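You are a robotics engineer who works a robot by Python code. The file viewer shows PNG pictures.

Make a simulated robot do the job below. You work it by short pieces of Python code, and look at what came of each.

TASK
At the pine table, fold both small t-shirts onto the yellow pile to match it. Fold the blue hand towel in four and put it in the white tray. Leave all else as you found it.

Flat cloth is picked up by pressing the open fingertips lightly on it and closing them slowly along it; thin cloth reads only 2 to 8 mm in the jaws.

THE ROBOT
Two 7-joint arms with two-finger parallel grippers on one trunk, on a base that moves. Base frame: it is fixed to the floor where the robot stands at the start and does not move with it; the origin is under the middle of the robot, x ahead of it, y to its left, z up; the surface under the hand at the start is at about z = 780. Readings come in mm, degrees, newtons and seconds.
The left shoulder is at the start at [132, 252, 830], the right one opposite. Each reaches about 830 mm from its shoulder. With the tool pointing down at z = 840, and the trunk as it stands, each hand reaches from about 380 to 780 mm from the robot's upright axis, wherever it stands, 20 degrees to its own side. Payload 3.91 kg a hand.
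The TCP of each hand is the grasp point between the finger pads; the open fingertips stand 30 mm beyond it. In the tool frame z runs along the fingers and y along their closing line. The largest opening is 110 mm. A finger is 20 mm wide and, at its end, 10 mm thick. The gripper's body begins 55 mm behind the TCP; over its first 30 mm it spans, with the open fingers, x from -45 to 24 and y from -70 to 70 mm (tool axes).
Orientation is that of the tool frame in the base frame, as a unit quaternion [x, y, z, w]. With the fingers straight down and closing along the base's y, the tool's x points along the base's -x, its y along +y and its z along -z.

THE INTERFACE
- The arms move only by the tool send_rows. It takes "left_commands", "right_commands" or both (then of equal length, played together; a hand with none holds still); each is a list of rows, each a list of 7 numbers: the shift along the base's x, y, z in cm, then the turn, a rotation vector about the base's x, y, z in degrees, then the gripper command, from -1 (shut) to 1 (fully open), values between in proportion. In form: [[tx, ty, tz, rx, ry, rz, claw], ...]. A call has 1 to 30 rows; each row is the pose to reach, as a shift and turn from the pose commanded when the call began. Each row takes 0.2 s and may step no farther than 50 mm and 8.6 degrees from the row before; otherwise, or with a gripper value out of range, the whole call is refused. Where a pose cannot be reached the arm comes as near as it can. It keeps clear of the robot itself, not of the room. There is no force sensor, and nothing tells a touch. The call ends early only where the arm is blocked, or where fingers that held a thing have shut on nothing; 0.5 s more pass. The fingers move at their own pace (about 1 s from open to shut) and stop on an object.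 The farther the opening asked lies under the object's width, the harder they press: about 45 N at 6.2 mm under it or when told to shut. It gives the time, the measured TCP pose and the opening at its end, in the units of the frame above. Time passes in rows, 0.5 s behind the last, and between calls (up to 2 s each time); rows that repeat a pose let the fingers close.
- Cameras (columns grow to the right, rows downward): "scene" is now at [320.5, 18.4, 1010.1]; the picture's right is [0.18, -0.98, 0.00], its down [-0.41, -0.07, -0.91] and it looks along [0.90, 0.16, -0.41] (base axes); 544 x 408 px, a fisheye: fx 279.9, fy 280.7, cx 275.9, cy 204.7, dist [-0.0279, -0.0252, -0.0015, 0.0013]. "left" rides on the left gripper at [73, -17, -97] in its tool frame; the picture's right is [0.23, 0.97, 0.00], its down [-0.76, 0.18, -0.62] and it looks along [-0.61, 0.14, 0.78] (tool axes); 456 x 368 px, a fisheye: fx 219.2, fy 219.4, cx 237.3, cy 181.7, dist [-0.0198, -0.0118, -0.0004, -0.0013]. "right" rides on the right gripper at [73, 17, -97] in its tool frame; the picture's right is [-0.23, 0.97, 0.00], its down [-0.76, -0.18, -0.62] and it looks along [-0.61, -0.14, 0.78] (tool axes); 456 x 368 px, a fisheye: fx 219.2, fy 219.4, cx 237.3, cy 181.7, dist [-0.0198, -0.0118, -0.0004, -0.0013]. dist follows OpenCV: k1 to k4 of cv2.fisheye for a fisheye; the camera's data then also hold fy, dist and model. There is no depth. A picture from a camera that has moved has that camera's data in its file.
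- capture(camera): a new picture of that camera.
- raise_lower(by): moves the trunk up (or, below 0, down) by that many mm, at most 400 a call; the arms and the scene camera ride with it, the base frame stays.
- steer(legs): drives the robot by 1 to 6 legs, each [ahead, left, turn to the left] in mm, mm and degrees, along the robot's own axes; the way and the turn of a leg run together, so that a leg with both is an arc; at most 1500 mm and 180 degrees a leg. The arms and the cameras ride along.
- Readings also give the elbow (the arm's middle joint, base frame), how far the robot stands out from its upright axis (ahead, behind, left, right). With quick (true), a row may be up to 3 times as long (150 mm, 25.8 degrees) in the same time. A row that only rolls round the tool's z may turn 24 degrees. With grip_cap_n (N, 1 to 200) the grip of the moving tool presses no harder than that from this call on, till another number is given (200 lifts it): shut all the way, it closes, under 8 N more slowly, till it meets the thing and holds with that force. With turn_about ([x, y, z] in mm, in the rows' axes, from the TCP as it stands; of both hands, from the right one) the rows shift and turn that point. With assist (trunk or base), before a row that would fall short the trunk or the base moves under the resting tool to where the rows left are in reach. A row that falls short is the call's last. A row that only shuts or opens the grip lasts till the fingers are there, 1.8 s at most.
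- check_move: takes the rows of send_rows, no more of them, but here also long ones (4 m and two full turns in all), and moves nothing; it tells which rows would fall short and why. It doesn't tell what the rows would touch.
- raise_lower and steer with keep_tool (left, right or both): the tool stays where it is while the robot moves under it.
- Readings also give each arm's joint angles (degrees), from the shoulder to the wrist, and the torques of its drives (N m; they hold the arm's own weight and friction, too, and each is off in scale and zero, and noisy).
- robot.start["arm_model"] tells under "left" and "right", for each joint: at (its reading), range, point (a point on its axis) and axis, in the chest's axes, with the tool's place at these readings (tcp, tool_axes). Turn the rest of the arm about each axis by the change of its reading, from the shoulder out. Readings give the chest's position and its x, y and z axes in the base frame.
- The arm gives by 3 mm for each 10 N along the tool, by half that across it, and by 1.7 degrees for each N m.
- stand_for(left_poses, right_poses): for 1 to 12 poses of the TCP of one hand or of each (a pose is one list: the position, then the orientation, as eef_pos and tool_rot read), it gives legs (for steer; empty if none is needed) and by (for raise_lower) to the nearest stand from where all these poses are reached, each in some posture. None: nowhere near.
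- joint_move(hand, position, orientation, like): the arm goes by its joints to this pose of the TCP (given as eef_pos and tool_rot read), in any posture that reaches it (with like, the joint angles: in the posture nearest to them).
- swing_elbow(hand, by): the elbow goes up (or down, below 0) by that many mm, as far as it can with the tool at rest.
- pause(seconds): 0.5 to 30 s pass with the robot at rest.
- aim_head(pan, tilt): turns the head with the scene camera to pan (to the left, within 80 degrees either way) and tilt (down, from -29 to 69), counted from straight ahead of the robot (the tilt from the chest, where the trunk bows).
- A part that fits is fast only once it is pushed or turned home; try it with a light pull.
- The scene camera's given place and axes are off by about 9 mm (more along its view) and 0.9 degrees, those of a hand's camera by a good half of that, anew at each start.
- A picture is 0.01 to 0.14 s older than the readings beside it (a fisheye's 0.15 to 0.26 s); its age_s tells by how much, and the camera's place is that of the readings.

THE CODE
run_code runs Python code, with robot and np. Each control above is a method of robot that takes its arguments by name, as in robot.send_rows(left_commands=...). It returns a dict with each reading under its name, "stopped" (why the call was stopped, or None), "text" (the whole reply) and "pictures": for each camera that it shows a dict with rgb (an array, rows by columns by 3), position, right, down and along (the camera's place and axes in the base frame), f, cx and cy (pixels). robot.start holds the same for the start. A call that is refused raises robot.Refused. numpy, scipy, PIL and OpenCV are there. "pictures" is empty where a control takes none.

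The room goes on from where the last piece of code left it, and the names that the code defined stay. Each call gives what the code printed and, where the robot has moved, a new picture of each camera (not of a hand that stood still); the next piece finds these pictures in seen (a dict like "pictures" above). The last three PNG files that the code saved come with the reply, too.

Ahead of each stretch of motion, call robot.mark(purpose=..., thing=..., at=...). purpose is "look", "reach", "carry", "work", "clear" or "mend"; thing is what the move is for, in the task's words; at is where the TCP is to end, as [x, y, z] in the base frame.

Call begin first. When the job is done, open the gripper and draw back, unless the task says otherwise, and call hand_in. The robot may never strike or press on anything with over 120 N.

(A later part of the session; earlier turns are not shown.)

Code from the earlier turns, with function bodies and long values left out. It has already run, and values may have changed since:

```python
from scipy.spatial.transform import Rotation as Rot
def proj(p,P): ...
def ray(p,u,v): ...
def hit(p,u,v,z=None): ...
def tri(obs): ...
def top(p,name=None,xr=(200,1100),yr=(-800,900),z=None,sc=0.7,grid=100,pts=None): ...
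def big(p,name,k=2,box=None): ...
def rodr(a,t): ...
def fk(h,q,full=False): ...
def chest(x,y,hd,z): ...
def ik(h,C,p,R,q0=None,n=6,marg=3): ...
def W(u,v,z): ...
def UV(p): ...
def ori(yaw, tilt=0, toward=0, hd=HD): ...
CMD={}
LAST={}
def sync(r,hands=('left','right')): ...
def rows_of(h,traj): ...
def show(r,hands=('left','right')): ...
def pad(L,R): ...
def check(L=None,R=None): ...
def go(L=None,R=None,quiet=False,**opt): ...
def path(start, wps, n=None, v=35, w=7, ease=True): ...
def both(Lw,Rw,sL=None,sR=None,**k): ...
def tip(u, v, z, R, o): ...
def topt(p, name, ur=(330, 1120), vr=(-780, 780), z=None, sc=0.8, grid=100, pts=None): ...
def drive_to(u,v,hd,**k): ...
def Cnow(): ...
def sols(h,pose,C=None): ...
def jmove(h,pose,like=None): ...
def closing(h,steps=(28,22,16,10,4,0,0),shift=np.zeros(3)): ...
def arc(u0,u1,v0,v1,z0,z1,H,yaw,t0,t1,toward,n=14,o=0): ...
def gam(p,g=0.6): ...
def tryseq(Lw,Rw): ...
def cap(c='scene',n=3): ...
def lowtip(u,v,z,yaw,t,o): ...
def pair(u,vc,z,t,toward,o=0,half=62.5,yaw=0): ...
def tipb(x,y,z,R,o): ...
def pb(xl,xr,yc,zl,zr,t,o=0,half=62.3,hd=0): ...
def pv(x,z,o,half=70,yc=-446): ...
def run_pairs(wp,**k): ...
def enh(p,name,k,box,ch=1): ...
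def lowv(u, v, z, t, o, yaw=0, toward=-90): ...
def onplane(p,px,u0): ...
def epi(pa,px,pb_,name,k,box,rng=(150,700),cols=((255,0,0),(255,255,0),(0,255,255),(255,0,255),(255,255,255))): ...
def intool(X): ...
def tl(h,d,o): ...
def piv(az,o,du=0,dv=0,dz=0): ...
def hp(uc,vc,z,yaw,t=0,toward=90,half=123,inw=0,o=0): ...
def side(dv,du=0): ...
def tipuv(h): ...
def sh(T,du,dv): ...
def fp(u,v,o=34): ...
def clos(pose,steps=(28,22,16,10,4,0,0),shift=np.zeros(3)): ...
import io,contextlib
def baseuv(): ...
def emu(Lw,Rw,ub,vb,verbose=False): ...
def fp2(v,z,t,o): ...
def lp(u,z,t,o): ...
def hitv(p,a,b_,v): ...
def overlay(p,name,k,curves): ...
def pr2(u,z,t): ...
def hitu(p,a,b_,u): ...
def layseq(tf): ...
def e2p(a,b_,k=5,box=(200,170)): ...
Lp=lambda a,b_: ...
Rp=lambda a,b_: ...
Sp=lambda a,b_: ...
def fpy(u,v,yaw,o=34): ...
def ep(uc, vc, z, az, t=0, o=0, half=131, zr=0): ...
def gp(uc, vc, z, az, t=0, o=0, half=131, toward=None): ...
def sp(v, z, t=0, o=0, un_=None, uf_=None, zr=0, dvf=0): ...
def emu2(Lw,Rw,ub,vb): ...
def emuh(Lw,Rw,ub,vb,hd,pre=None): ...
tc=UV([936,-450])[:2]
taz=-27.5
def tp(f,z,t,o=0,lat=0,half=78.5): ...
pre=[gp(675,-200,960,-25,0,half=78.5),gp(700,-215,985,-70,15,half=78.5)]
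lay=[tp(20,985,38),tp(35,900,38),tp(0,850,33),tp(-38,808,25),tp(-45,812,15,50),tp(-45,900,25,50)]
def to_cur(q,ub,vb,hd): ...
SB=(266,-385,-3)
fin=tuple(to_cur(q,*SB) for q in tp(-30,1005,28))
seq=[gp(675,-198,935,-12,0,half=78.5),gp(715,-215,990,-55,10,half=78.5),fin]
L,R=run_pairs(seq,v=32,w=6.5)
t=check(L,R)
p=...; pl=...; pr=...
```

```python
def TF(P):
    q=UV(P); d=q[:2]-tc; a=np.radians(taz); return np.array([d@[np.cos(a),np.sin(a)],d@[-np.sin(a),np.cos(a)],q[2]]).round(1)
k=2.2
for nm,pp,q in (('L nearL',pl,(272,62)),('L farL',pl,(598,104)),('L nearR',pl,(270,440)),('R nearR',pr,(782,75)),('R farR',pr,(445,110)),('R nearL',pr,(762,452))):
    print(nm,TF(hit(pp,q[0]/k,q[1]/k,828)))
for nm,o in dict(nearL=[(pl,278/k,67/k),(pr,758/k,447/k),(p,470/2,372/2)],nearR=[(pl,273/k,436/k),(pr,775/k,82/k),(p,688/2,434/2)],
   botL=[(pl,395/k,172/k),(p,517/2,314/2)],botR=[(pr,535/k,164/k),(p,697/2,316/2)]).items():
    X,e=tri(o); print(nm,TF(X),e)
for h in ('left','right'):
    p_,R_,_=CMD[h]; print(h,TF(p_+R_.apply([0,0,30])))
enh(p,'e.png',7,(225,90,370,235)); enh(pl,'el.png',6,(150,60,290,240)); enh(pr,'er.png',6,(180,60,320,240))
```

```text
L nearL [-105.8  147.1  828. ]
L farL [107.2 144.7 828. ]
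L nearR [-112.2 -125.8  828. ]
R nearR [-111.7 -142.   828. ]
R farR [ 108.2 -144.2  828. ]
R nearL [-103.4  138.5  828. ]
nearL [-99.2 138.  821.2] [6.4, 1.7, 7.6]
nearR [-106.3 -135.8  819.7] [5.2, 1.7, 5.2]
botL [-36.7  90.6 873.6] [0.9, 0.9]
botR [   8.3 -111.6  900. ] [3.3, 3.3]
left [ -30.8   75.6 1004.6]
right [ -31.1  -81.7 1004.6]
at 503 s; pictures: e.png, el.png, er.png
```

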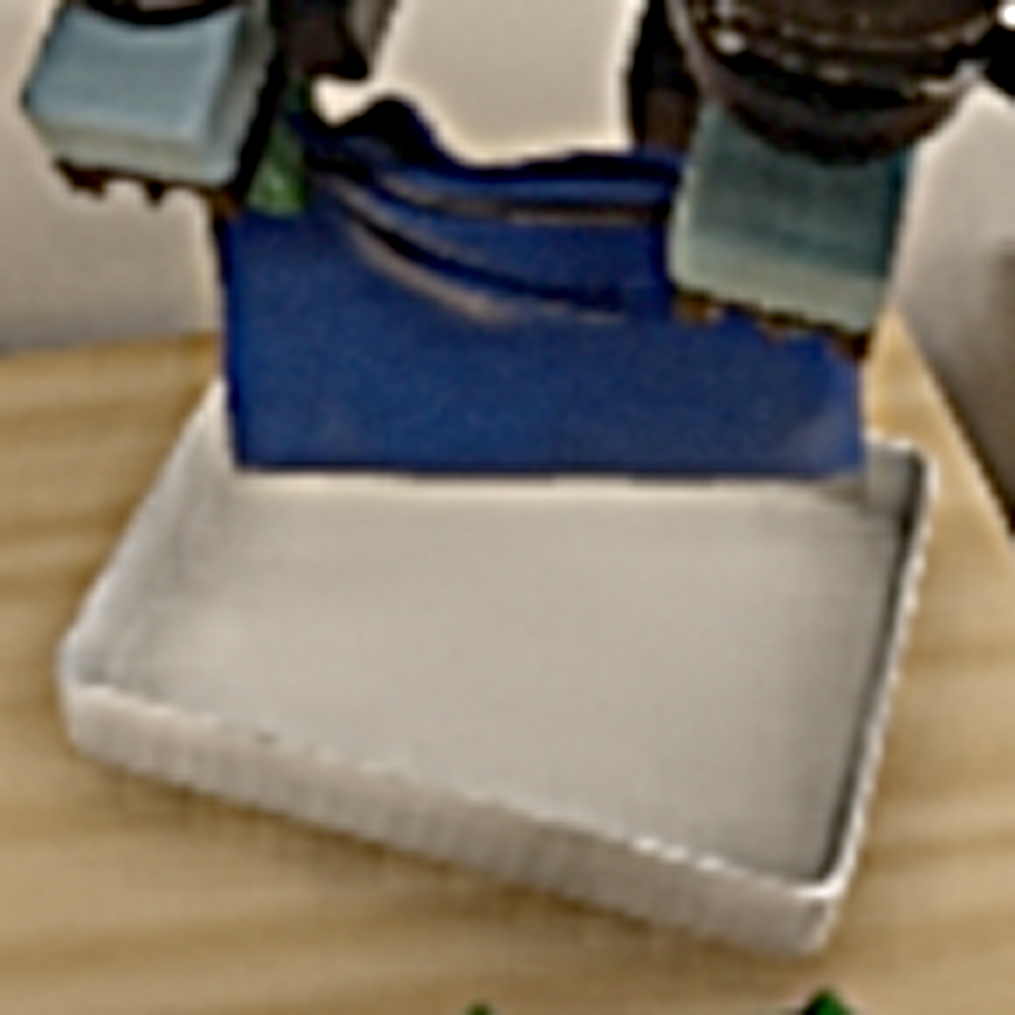

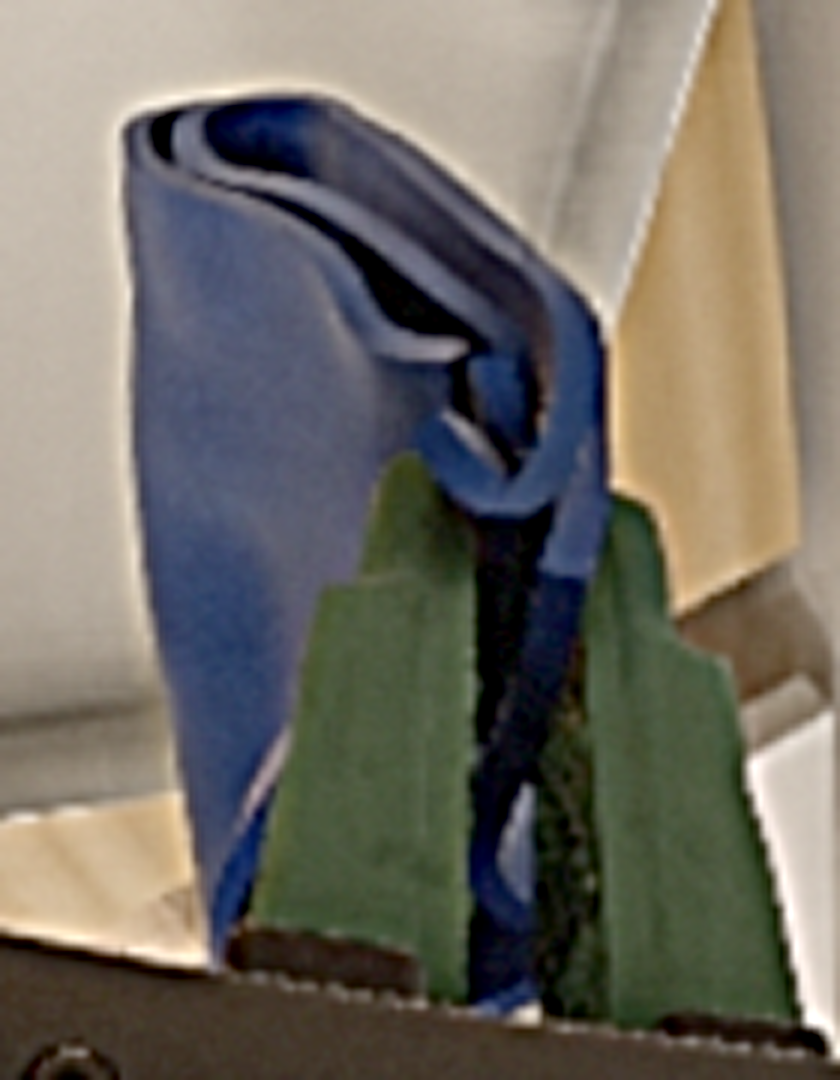

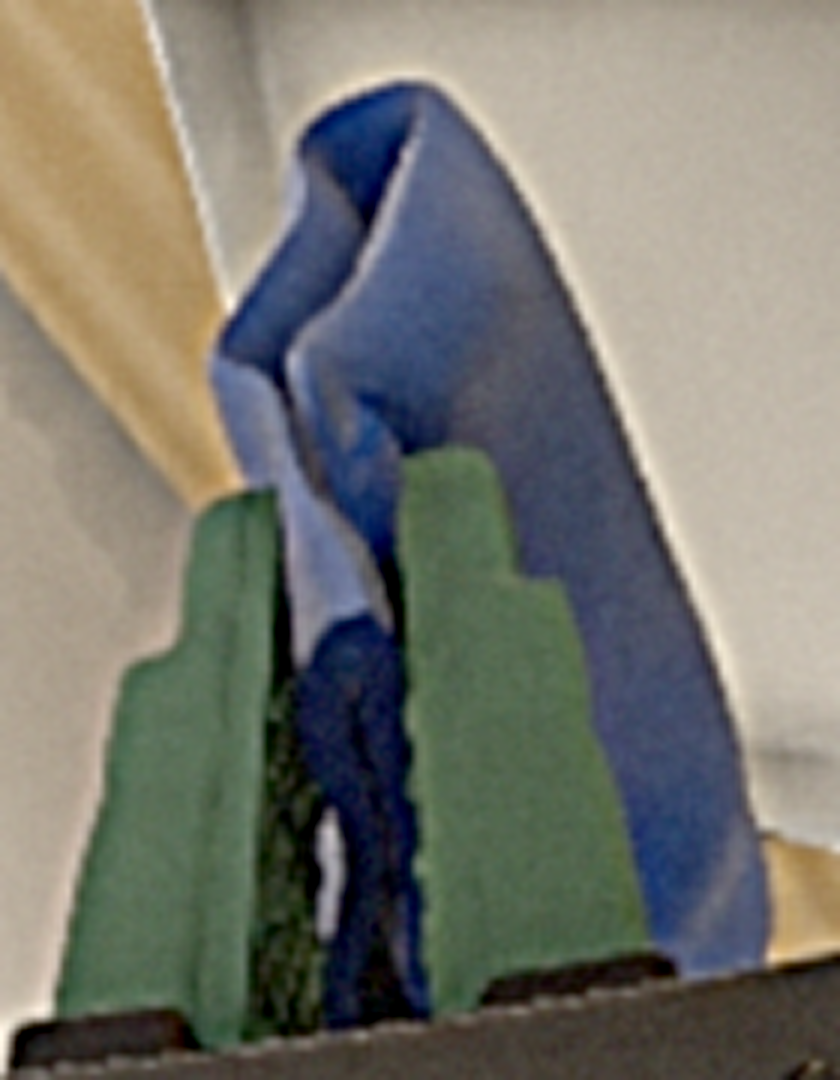

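```python
def tq(f,z,t,o=0,lat=4,dl=0,dz=0):
    l=tp(f+dl,z+dz,t,o,lat)[0]; r_=tp(f,z,t,o,lat)[1]; return l,r_
seq=[tq(20,975,34),tq(52,930,38,dz=5),tq(50,898,38,dz=8),tq(22,866,34,dz=6),tq(-12,835,27,dz=3,dl=-3),tq(-40,810,20,dl=-6)]
L1,R1=run_pairs(seq[:2],v=28,ease=True); L2,R2=run_pairs(seq[2:],sL=L1[-1],sR=R1[-1],v=18)
L,R=run_pairs(seq,v=20)
ex=run_pairs([tq(-48,812,10,50,dl=-6),tq(-48,900,15,50)],sL=L[-1],sR=R[-1])
t=check(L+ex[0],R+ex[1])
if 'every row' in t:
    robot.mark(purpose='carry',thing='blue hand towel (into the white tray)',at=L[-1][0].round().tolist())
    go(L,R)
    pl=cap('left',6); pr=cap('right',6); p=cap('scene',6)
    big(pl,'l.png',2.2); big(pr,'r.png',2.2); enh(p,'e.png',7,(225,110,370,235))
```

```text
check: every row is in reach
t 507.7
left uvz [ 877.5 -436.9  838.5] err [0.5 1.6 0.3] 0.2 open 8.4 q [98, 13, -99, 69, 67, -59, -44] tq [19.93, -0.73, 7.17, 0.87, 0.01, -0.03]
right uvz [ 810.2 -578.8  838.8] err [0.4 1.7 0.6] 0.4 open 10.4 q [96, 21, -98, 84, 56, -75, 0] tq [19.13, 1.15, 9.08, 1.52, -0.1, 0.08]
at 508 s; pictures: scene, right, left, l.png, r.png, e.png
```

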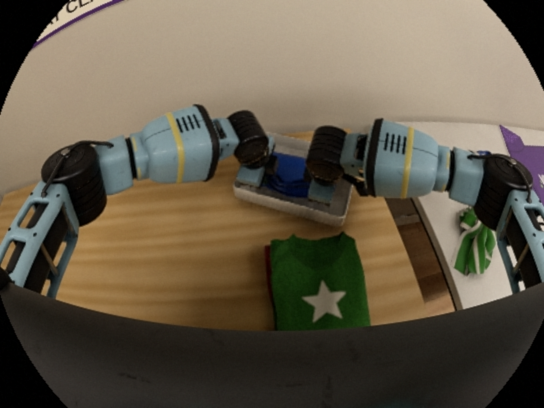

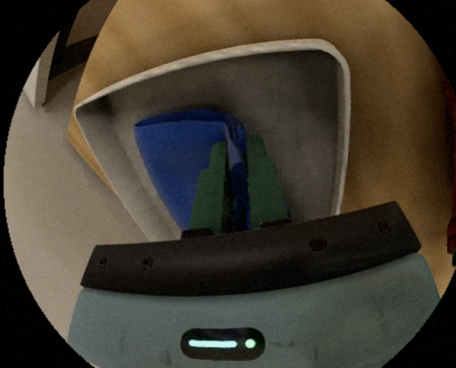

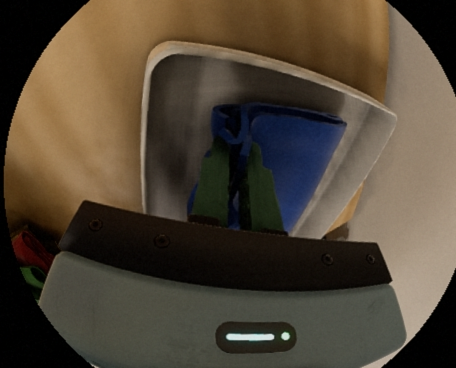

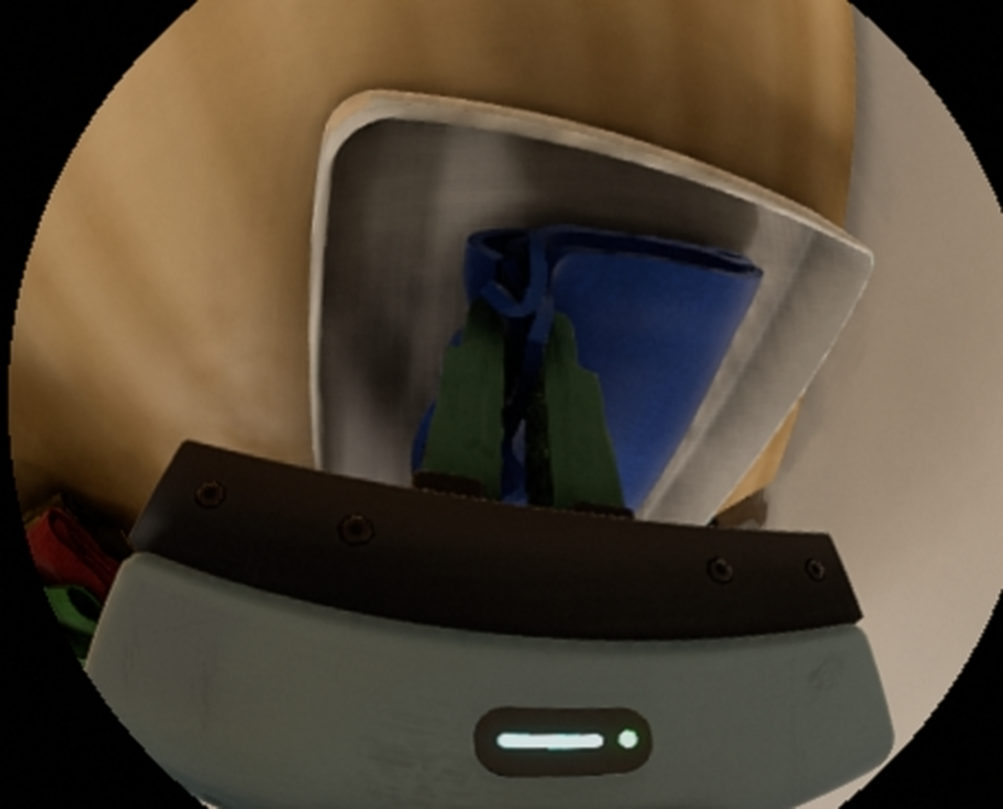

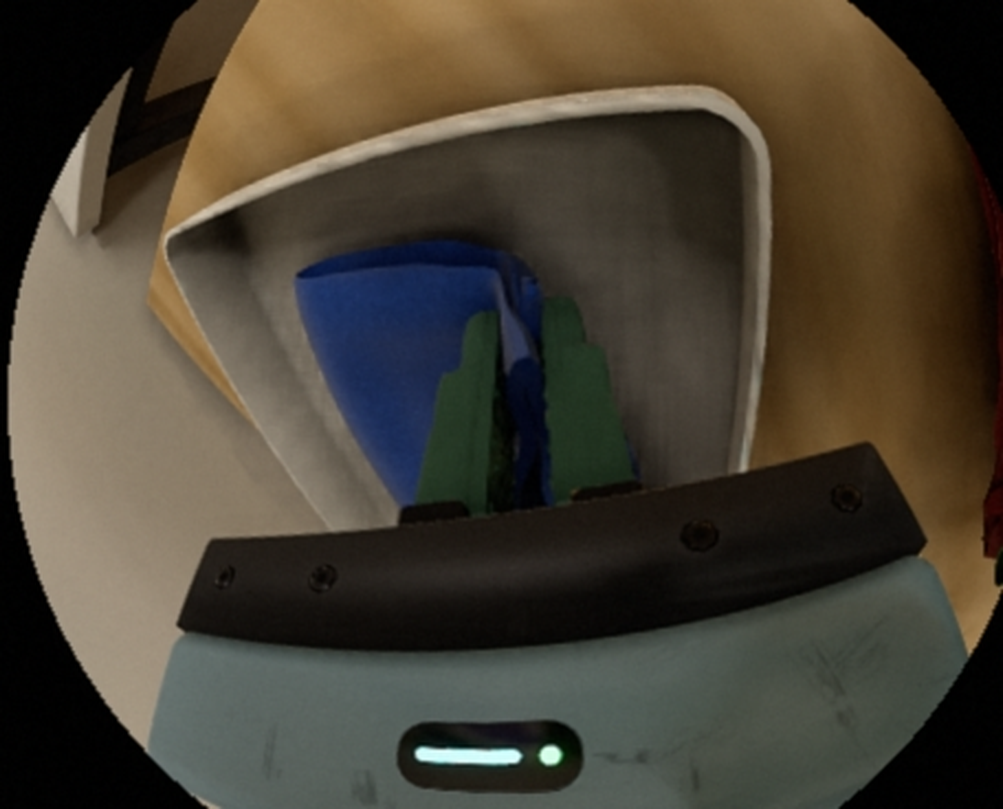

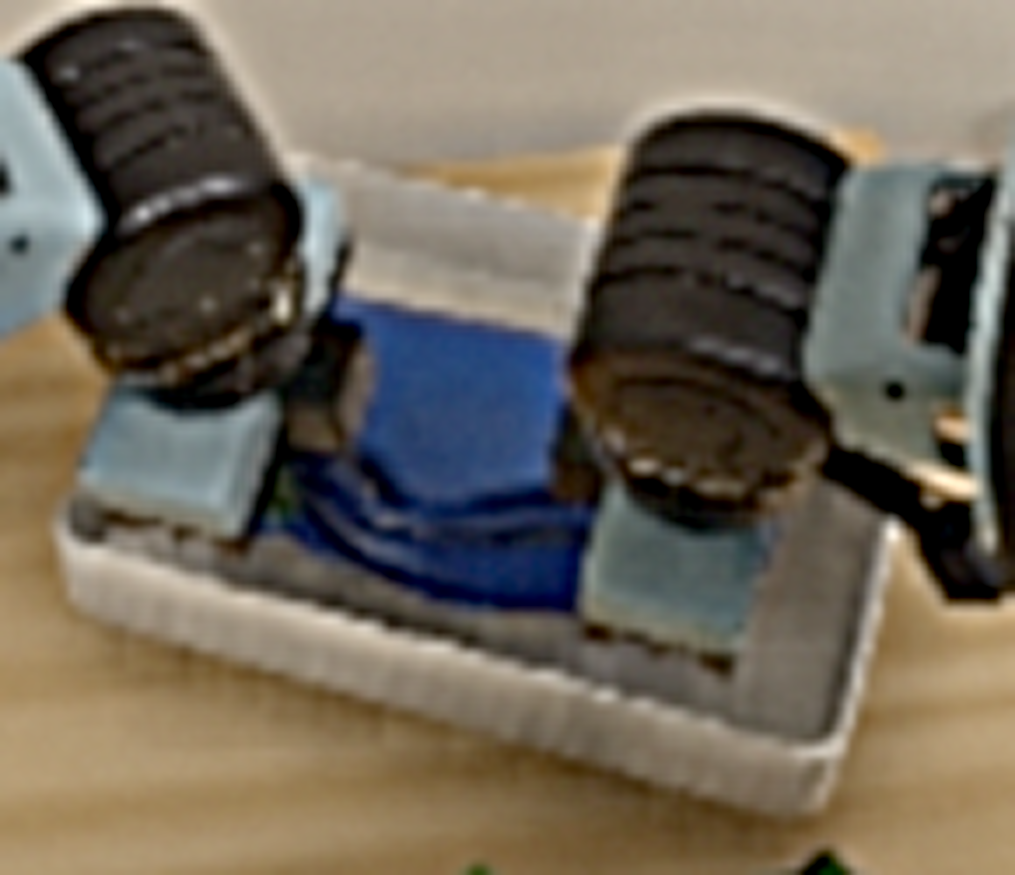

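```python
seq=[tq(-43,813,15,34,dl=-5),tq(-47,818,9,58,dl=-4),tq(-52,850,9,60,dl=-3),tq(-50,915,12,60)]
L,R=run_pairs(seq[2:],sL=seq[1][0],sR=seq[1][1],v=22)
L=[seq[0][0]]*2+[seq[1][0]]*3+L; R=[seq[0][1]]*2+[seq[1][1]]*3+R
t=check(L,R)
if 'every row' in t:
    robot.mark(purpose='clear',thing='blue hand towel',at=L[-1][0].round().tolist())
    go(L,R)
    pl=cap('left',8); pr=cap('right',8); p=cap('scene',8)
    enh(pl,'el.png',4,(130,40,370,240)); enh(pr,'er.png',4,(110,40,350,240)); enh(p,'e.png',7,(225,110,370,235))
```

```text
check: every row is in reach
t 510.8
left uvz [ 877.3 -437.   944.1] err [ 0.3  1.5 -0.2] 0.4 open 58.0 q [107, 12, -94, 68, 81, -75, -51] tq [21.57, -0.67, 7.88, -0.14, 0.02, -0.01]
right uvz [ 804.9 -575.4  945.4] err [0.3 2.4 1.1] 0.4 open 60.4 q [105, 23, -91, 87, 72, -85, -6] tq [19.88, 1.28, 9.07, 0.79, -0.28, 0.14]
at 511 s; pictures: scene, right, left, el.png, er.png, e.png
```

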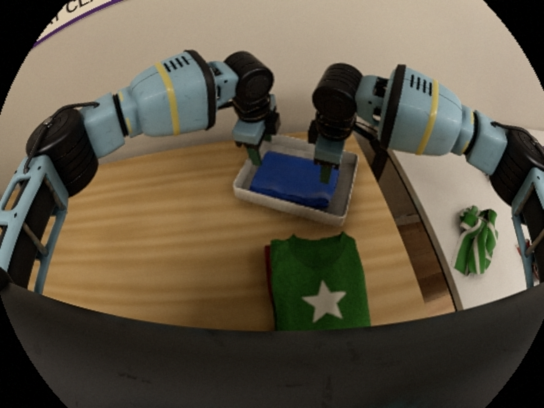

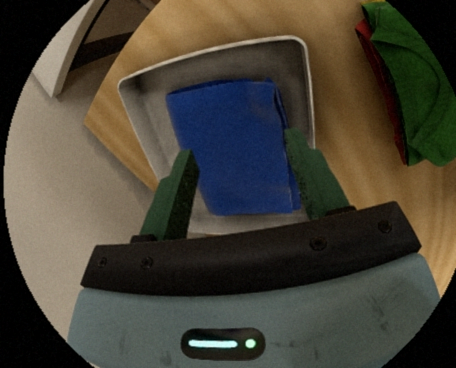

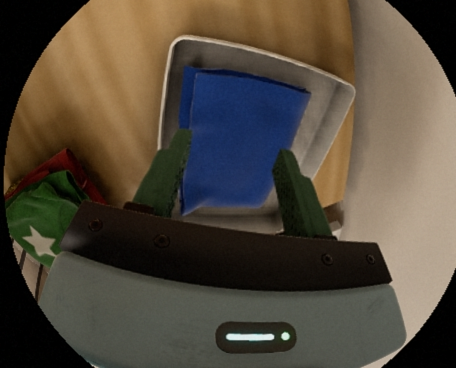

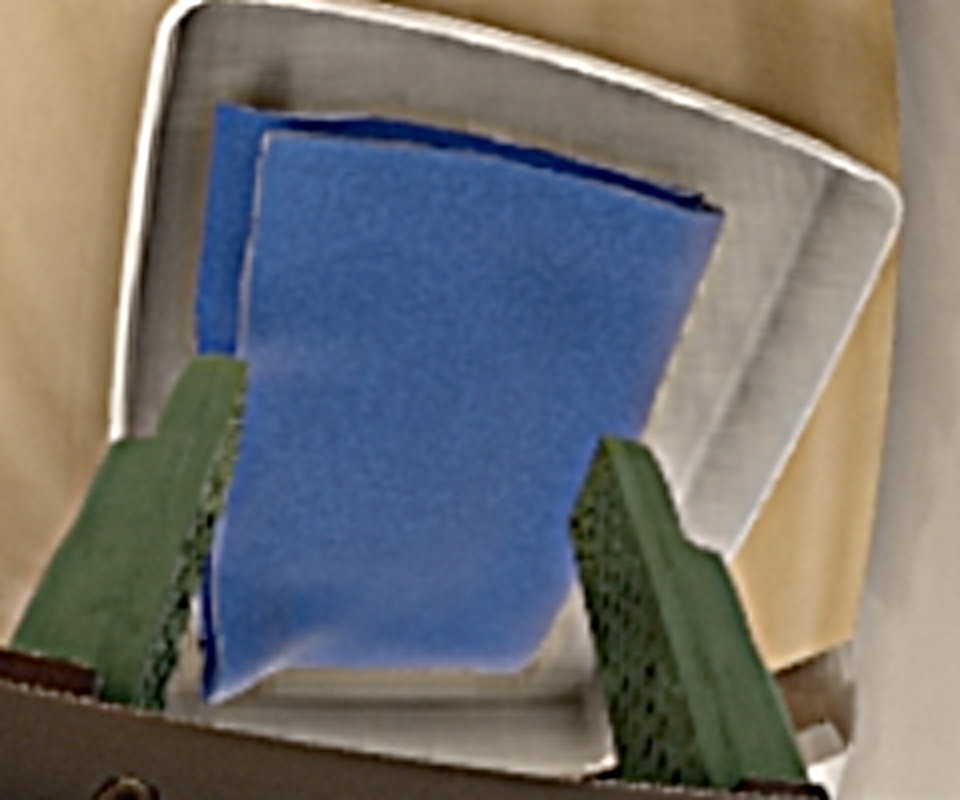

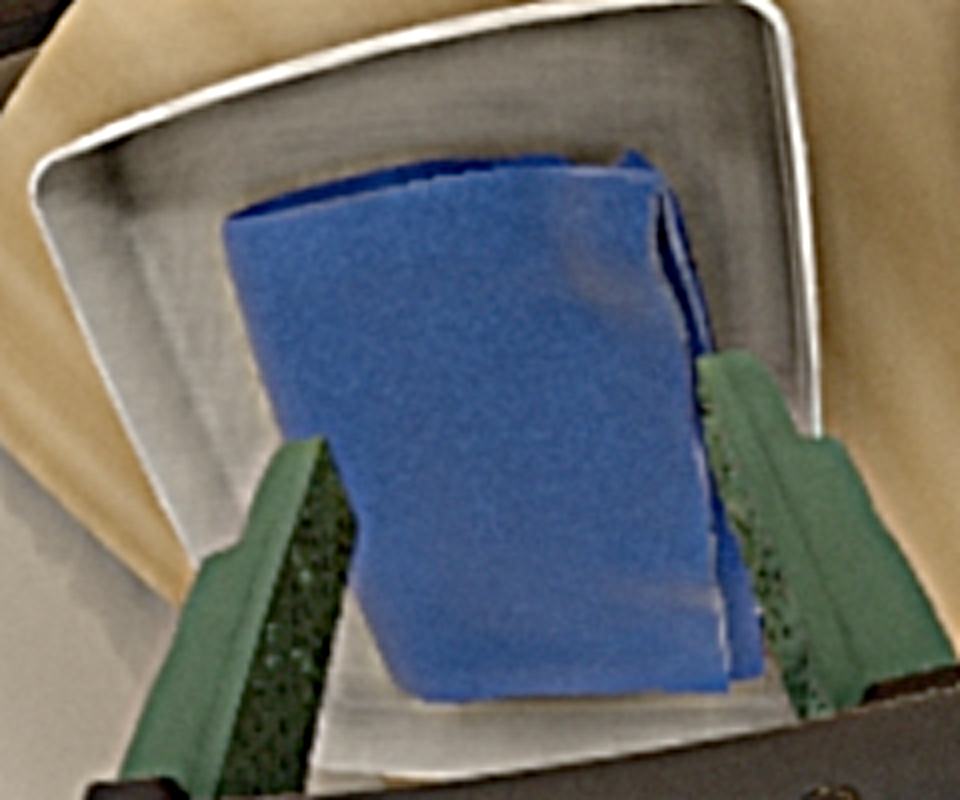

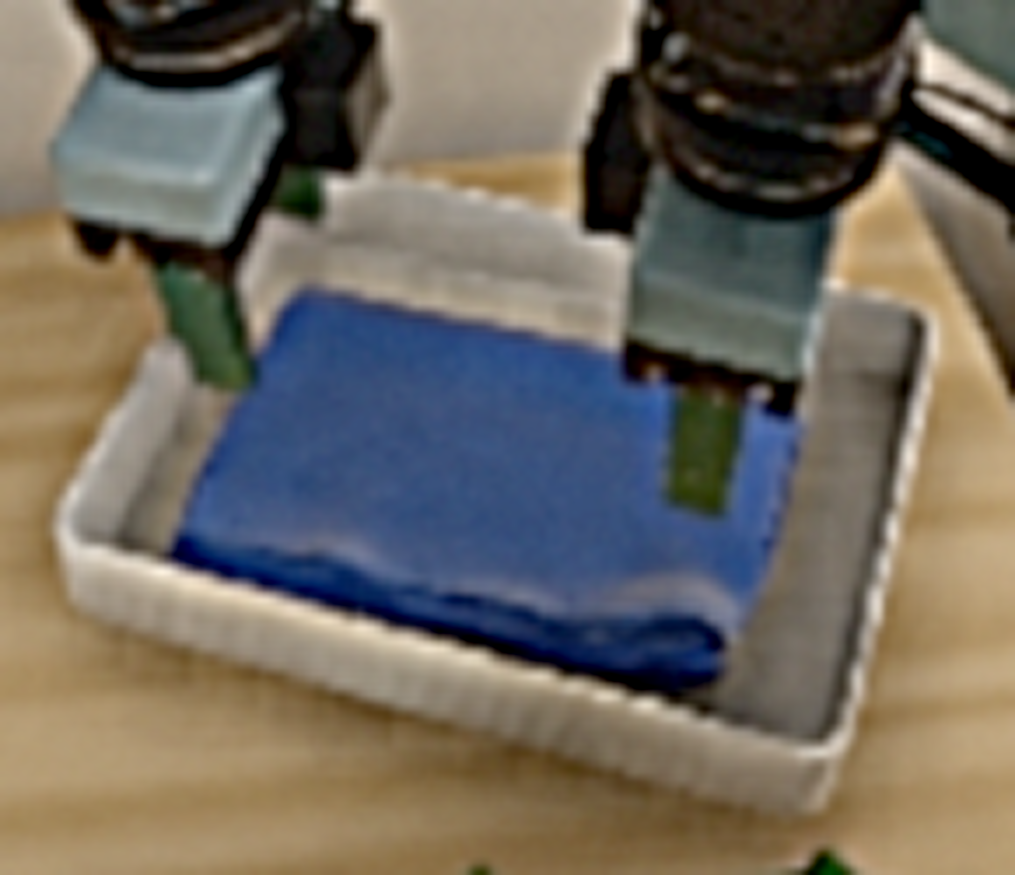

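```python
Lp=lambda a,b_:(pl,a/4+130-.5,b_/4+40-.5); Rp=lambda a,b_:(pr,a/4+110-.5,b_/4+40-.5); Sp=lambda a,b_:(p,a/7+225-.5,b_/7+110-.5)
for nm,o in dict(topNR=[Lp(208,700),Rp(658,172)],topNL=[Lp(265,132),Rp(728,690)],lowNL=[Lp(220,105),Rp(762,675)],FL=[Lp(722,212),Rp(425,698)],FR=[Lp(520,668),Rp(226,220)]).items():
    X,e=tri(o); print(nm,TF(X),e)
print('low NR on floor',TF(hit(*Rp(635,152),788)))
pr=cap('right',14); enh(pr,'er.png',14,(235,65,305,135)); p=cap('scene',14); enh(p,'e.png',14,(280,175,345,220))
```

```text
topNR [-71.4 -92.4 819.1] [1.0, 1.0]
topNL [-72.8 108.5 806.7] [3.4, 3.4]
lowNL [-85.8 112.6 795.6] [3.2, 3.2]
FL [ 59.7 113.1 806.5] [0.6, 0.6]
FR [ 65.3 -98.7 794.9] [3.3, 3.3]
low NR on floor [-61.7 -91.7 788. ]
at 511 s; pictures: er.png, e.png
```

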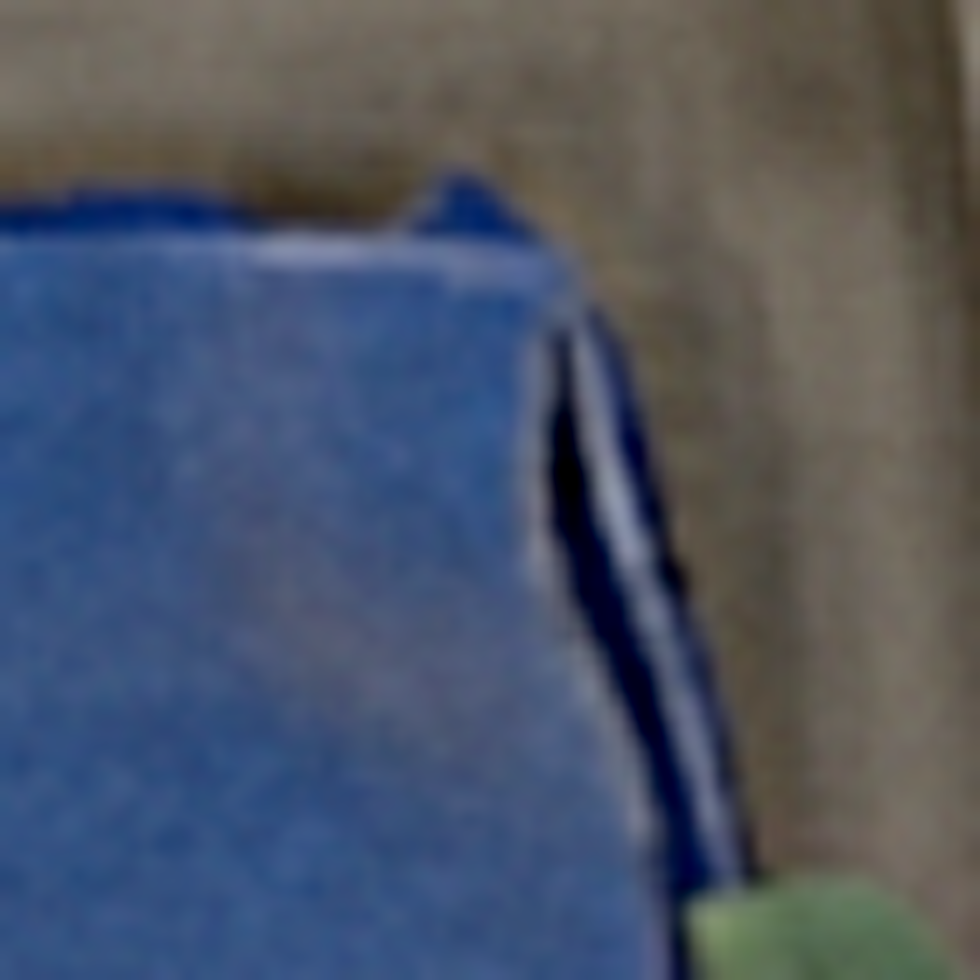

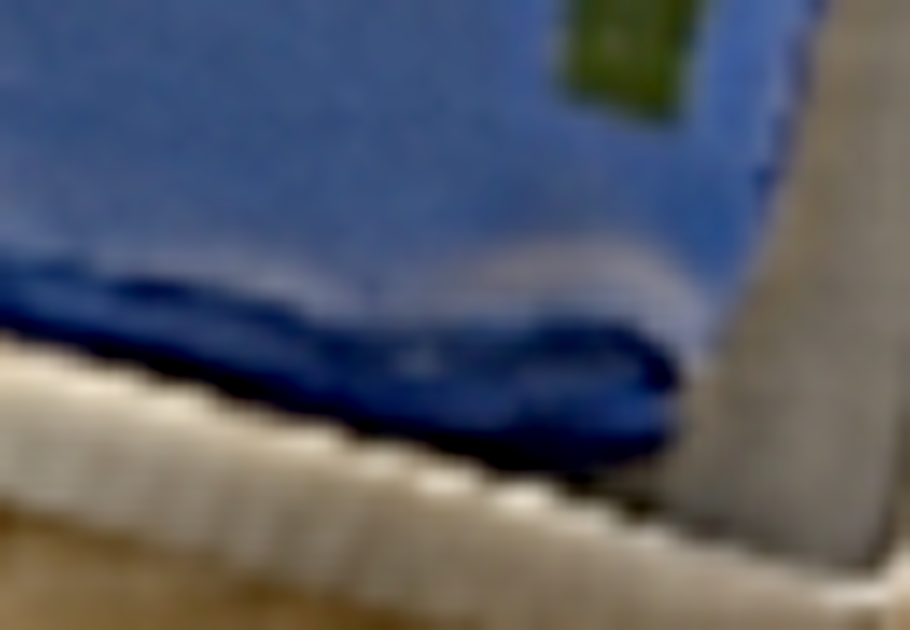

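```python
def tz(f,z,t,o=10): return tp(f,z,t,o,lat=2,half=68)
L,R=run_pairs([tz(-22,850,16,20),tz(-14,815,18),tz(-14,797,18)],v=24)
sl=run_pairs([tz(4,795,18)],sL=L[-1],sR=R[-1],n=5)
t=check(L+sl[0],R+sl[1])
if 'every row' in t:
    robot.mark(purpose='mend',thing='blue hand towel (flatten the stubbed corner)',at=sl[0][-1][0].round().tolist())
    go(L,R)
    pr=cap('right',6); enh(pr,'er.png',4,(110,20,370,240))
```

```text
check: every row is in reach
t 513.0
left uvz [ 900.8 -463.4  828.7] err [0.4 1.4 3.2] 0.5 open 8.8 q [96, 4, -97, 51, 72, -59, -54] tq [16.1, -1.53, 4.47, 0.32, 0.31, -0.26]
right uvz [ 839.  -583.5  829.6] err [1.4 2.  4.1] 0.5 open 9.6 q [95, 18, -97, 74, 60, -72, -8] tq [14.86, 0.44, 6.25, 0.95, 0.35, 0.06]
at 513 s; pictures: scene, right, left, er.png
```

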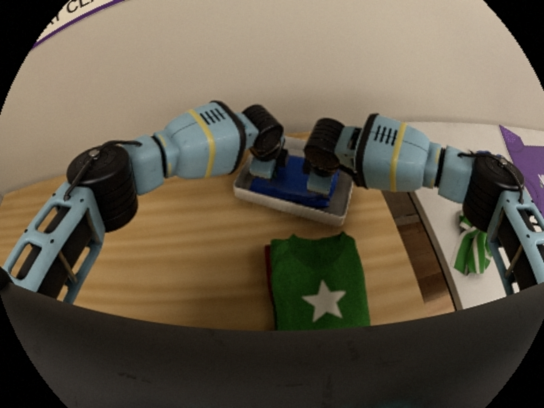

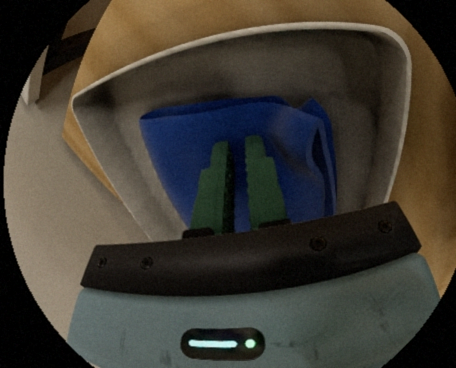

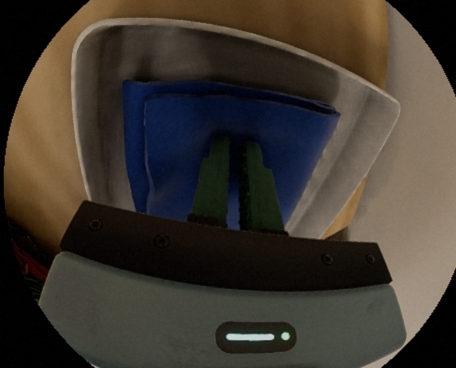

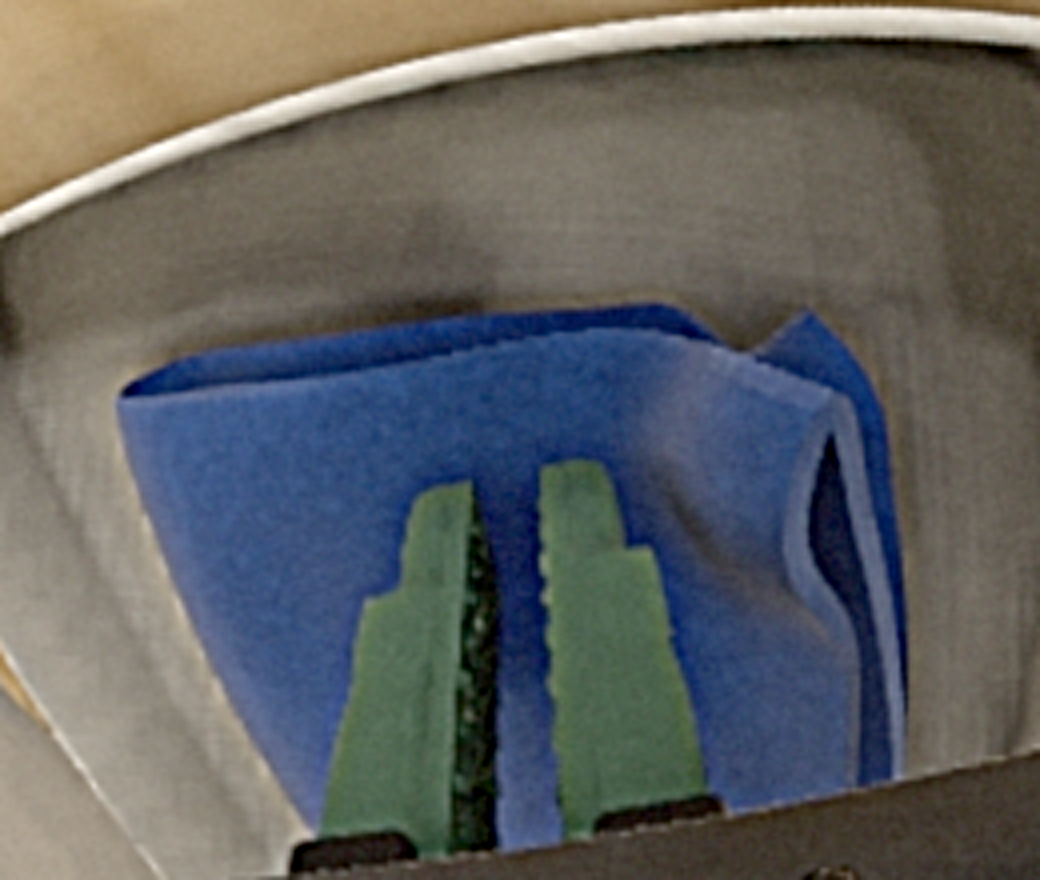

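```python
L,R=run_pairs([tz(-11,798.3,18),tz(4,798.3,18)],n=6)
go(L,R)
pr=cap('right',6); enh(pr,'er.png',4,(110,20,370,240)); p=cap('scene',6); enh(p,'e.png',7,(225,110,370,235))
```

```text
t 514.7
left uvz [ 916.  -471.4  829.1] err [-0.4  1.7  2.3] 0.3 open 8.8 q [95, -1, -95, 41, 74, -58, -61] tq [18.19, -1.24, 4.22, 0.22, -0.07, 0.29]
right uvz [ 853.3 -590.9  830.4] err [-0.4  2.8  3.6] 0.2 open 10.0 q [95, 17, -96, 69, 61, -71, -11] tq [17.51, 1.03, 6.79, 0.33, -0.35, 0.07]
at 515 s; pictures: scene, right, left, er.png, e.png
```

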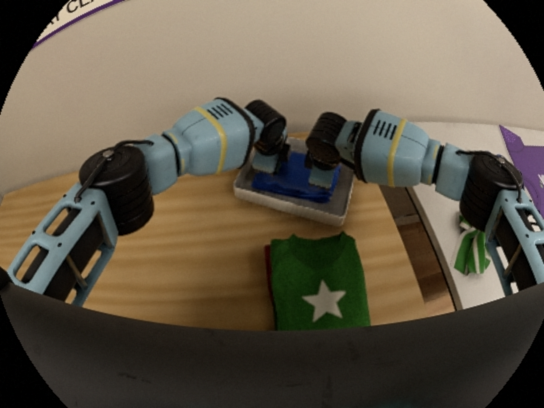

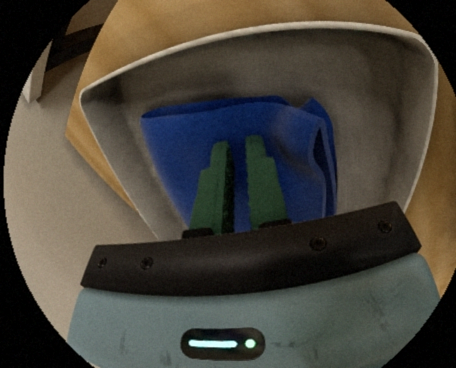

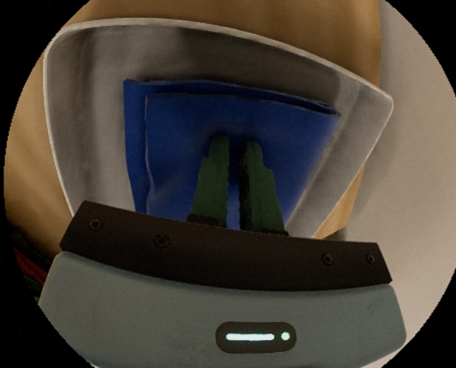

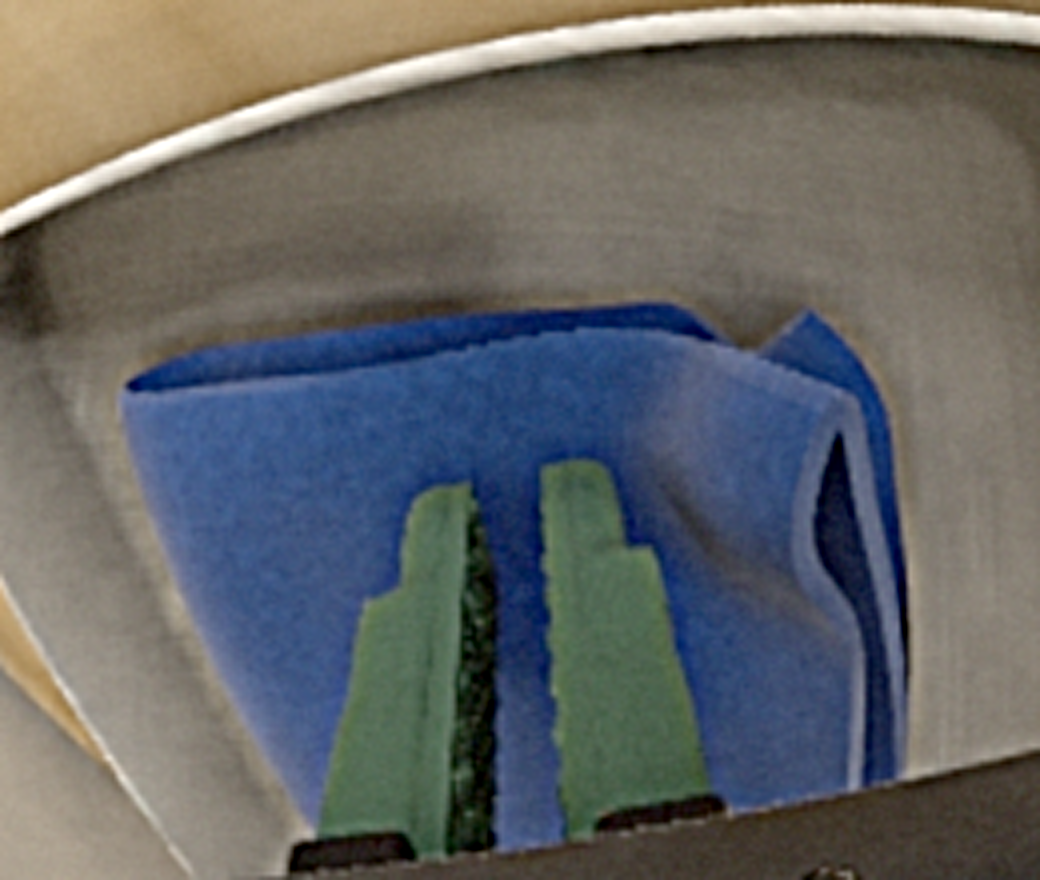

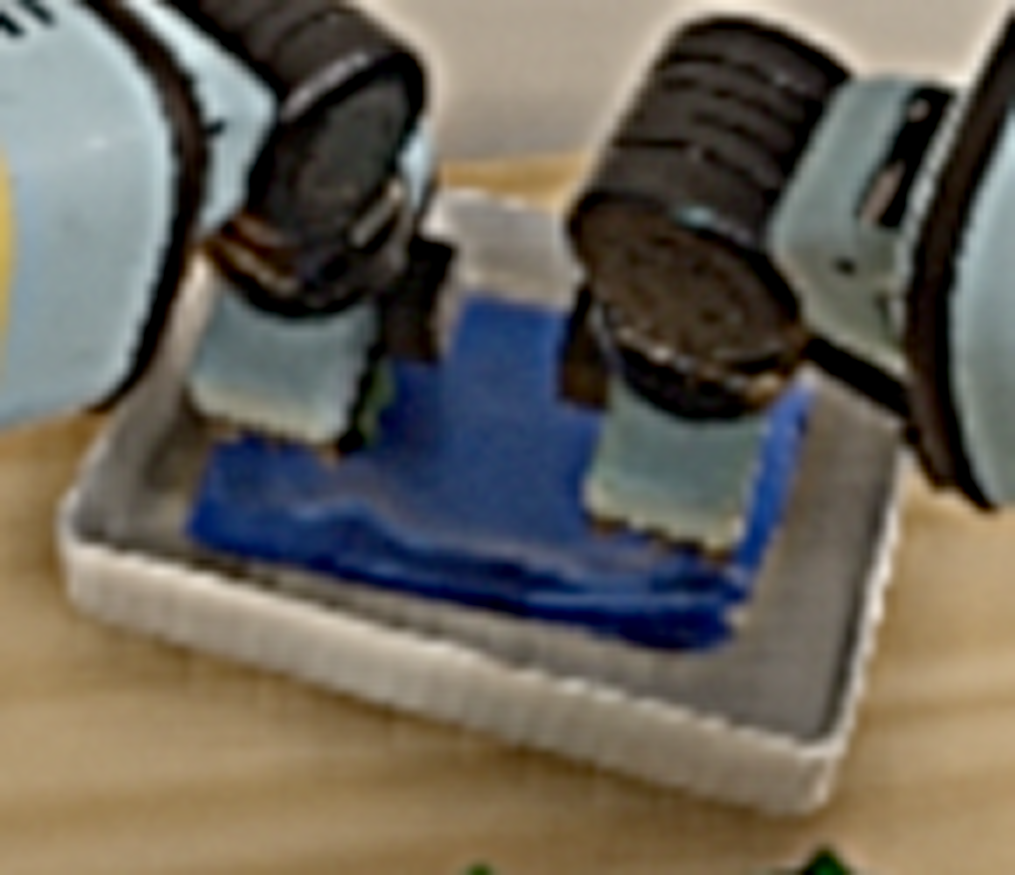

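```python
Rq=lambda a,b_:(pr,a/4+110-.5,b_/4+20-.5)
a1=TF(hit(*Rq(810,312),789)); a2=TF(hit(*Rq(670,305),790)); a3=TF(hit(*Rq(845,398),819)); print(a1,a2,a3)
fa=(a1[0]+a2[0])/2-2; la=a1[1]+14
def rp(f,lat,z,t,o=10): return tp(f,z,t,o,lat=lat+68,half=68)[1]
def lq(f,lat,z,t,o=10): return tp(f,z,t,o,lat=lat-68,half=68)[0]
Rw=[rp(0,-67,828,15),rp(fa+6,la,836,8),rp(fa,la,815,5),rp(fa-1,la,799,5)]
Lw=[lq(2,70,830,18),lq(-5,78,870,16,30),lq(-25,95,905,14,45),lq(-50,110,930,12,60)]
L,R=both(Lw,Rw,v=20)
t=check(L,R)
if 'every row' in t:
    robot.mark(purpose='mend',thing='blue hand towel (pat the corner flat)',at=R[-1][0].round().tolist())
    go(L,R)
    pr=cap('right',6); enh(pr,'er.png',4,(110,20,370,240)); pl=cap('left',6); enh(pl,'el.png',4,(150,40,390,240))
```

```text
[-46.8 -93.8 789. ] [-25.4 -96.4 790. ] [-51.3 -92.8 819. ]
check: every row is in reach
t 517.5
left uvz [ 889.6 -412.4  959. ] err [-0.1  1.7 -0.3] 0.3 open 58.4 q [109, 15, -94, 69, 82, -75, -53] tq [20.73, -0.72, 7.74, -0.28, -0.05, 0.04]
right uvz [ 815.5 -587.2  830.7] err [0.5 2.  1.8] 0.3 open 10.0 q [95, 19, -93, 71, 72, -76, -17] tq [18.51, 0.46, 7.6, 1.22, -0.07, 0.01]
at 517 s; pictures: scene, right, left, er.png, el.png
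```

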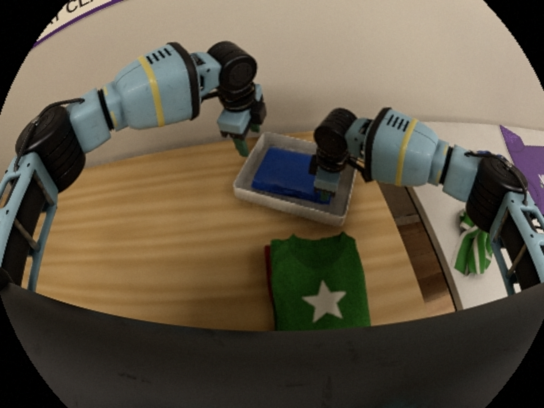

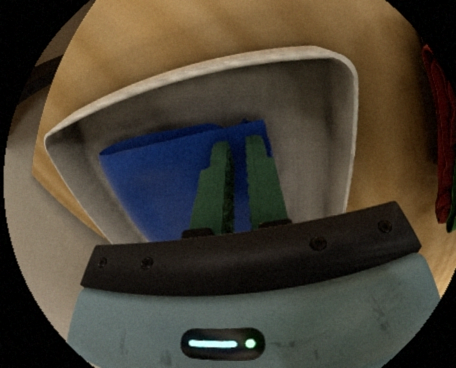

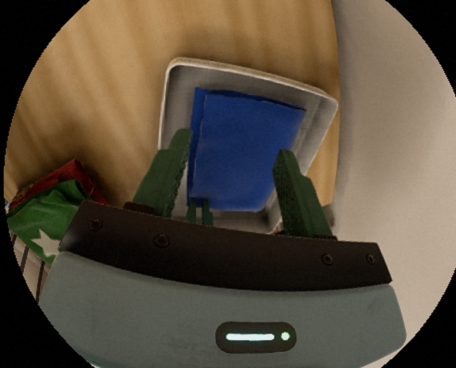

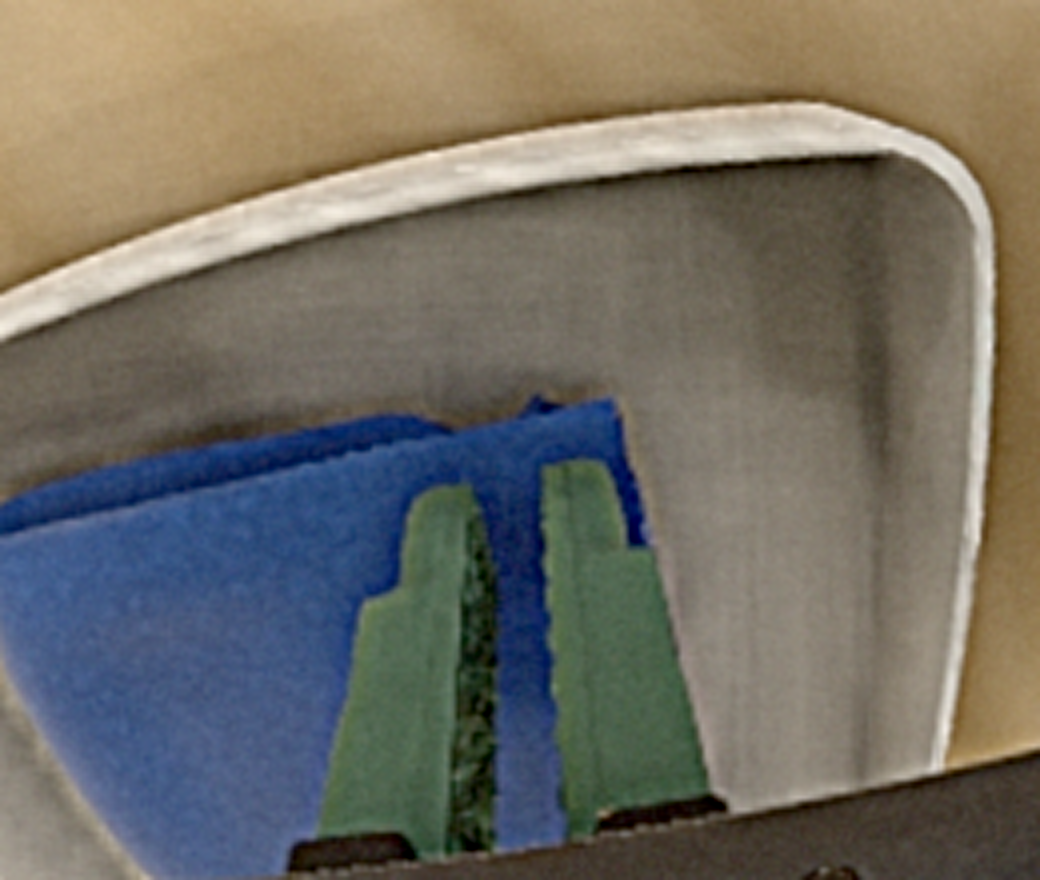

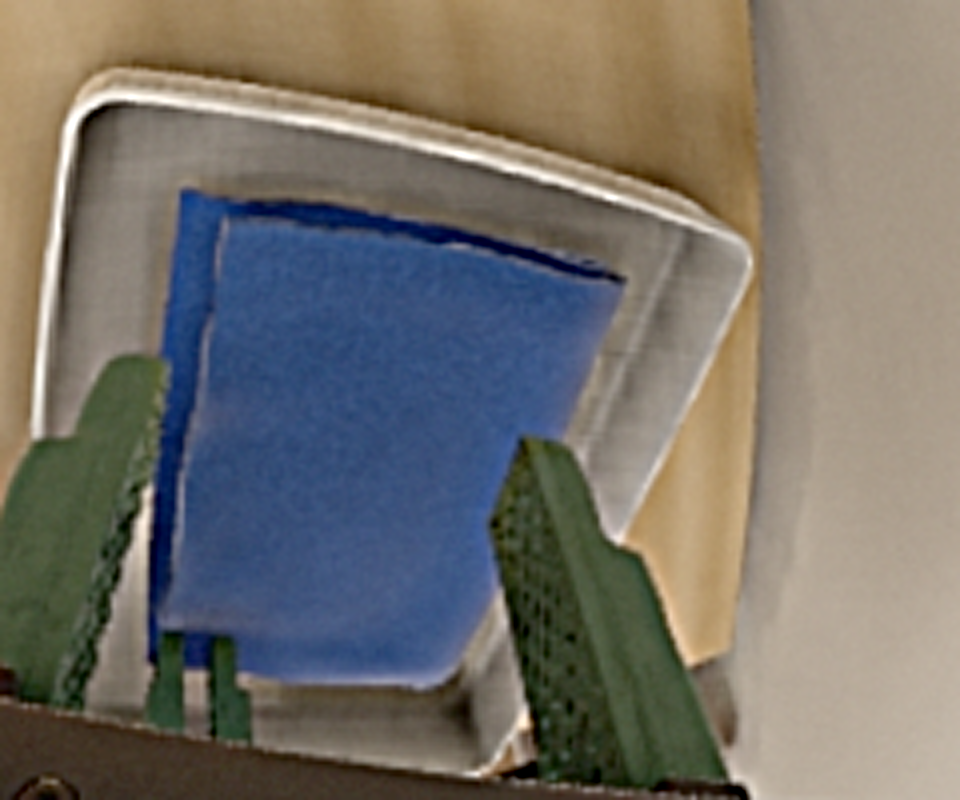

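```python
Rw=[rp(fa-1,la,850,6,14),rp(fa-15,la-15,925,8,60),tip(680,-640,1010,ori(78,8,-10),110)]
Lw=[tip(850,-350,960,ori(-112,10,-20),80),tip(780,-270,990,ori(-105,8,-15),100),tip(720,-190,1010,ori(-98,8,-10),110)]
L,R=both(Lw,Rw,v=34)
t=check(L,R)
if 'every row' in t:
    robot.mark(purpose='clear',thing='blue hand towel and white tray',at=R[-1][0].round().tolist())
    go(L,R)
    p=cap('scene',10); pl=cap('left',6); pr=cap('right',8)
    enh(p,'e.png',6,(215,115,385,335)); big(pr,'r.png',2.4); top(p,'top.png',xr=(520,1120),yr=(-700,-220),z=800,sc=1.8,grid=50)
```

```text
check: every row is in reach
t 520.4
left uvz [ 715.5 -187.4 1039.8] err [-0.5  1.8  0.1] 0.3 open 110.0 q [118, 62, -90, 127, 89, -89, -24] tq [12.94, -1.34, 7.35, -1.21, 0.01, -0.1]
right uvz [ 676.5 -637.8 1040.5] err [0.5 1.6 0.8] 0.3 open 110.0 q [112, 46, -84, 119, 86, -93, -14] tq [15.73, 0.35, 9.07, -0.54, -0.04, 0.01]
at 520 s; pictures: scene, right, left, e.png, r.png, top.png
```

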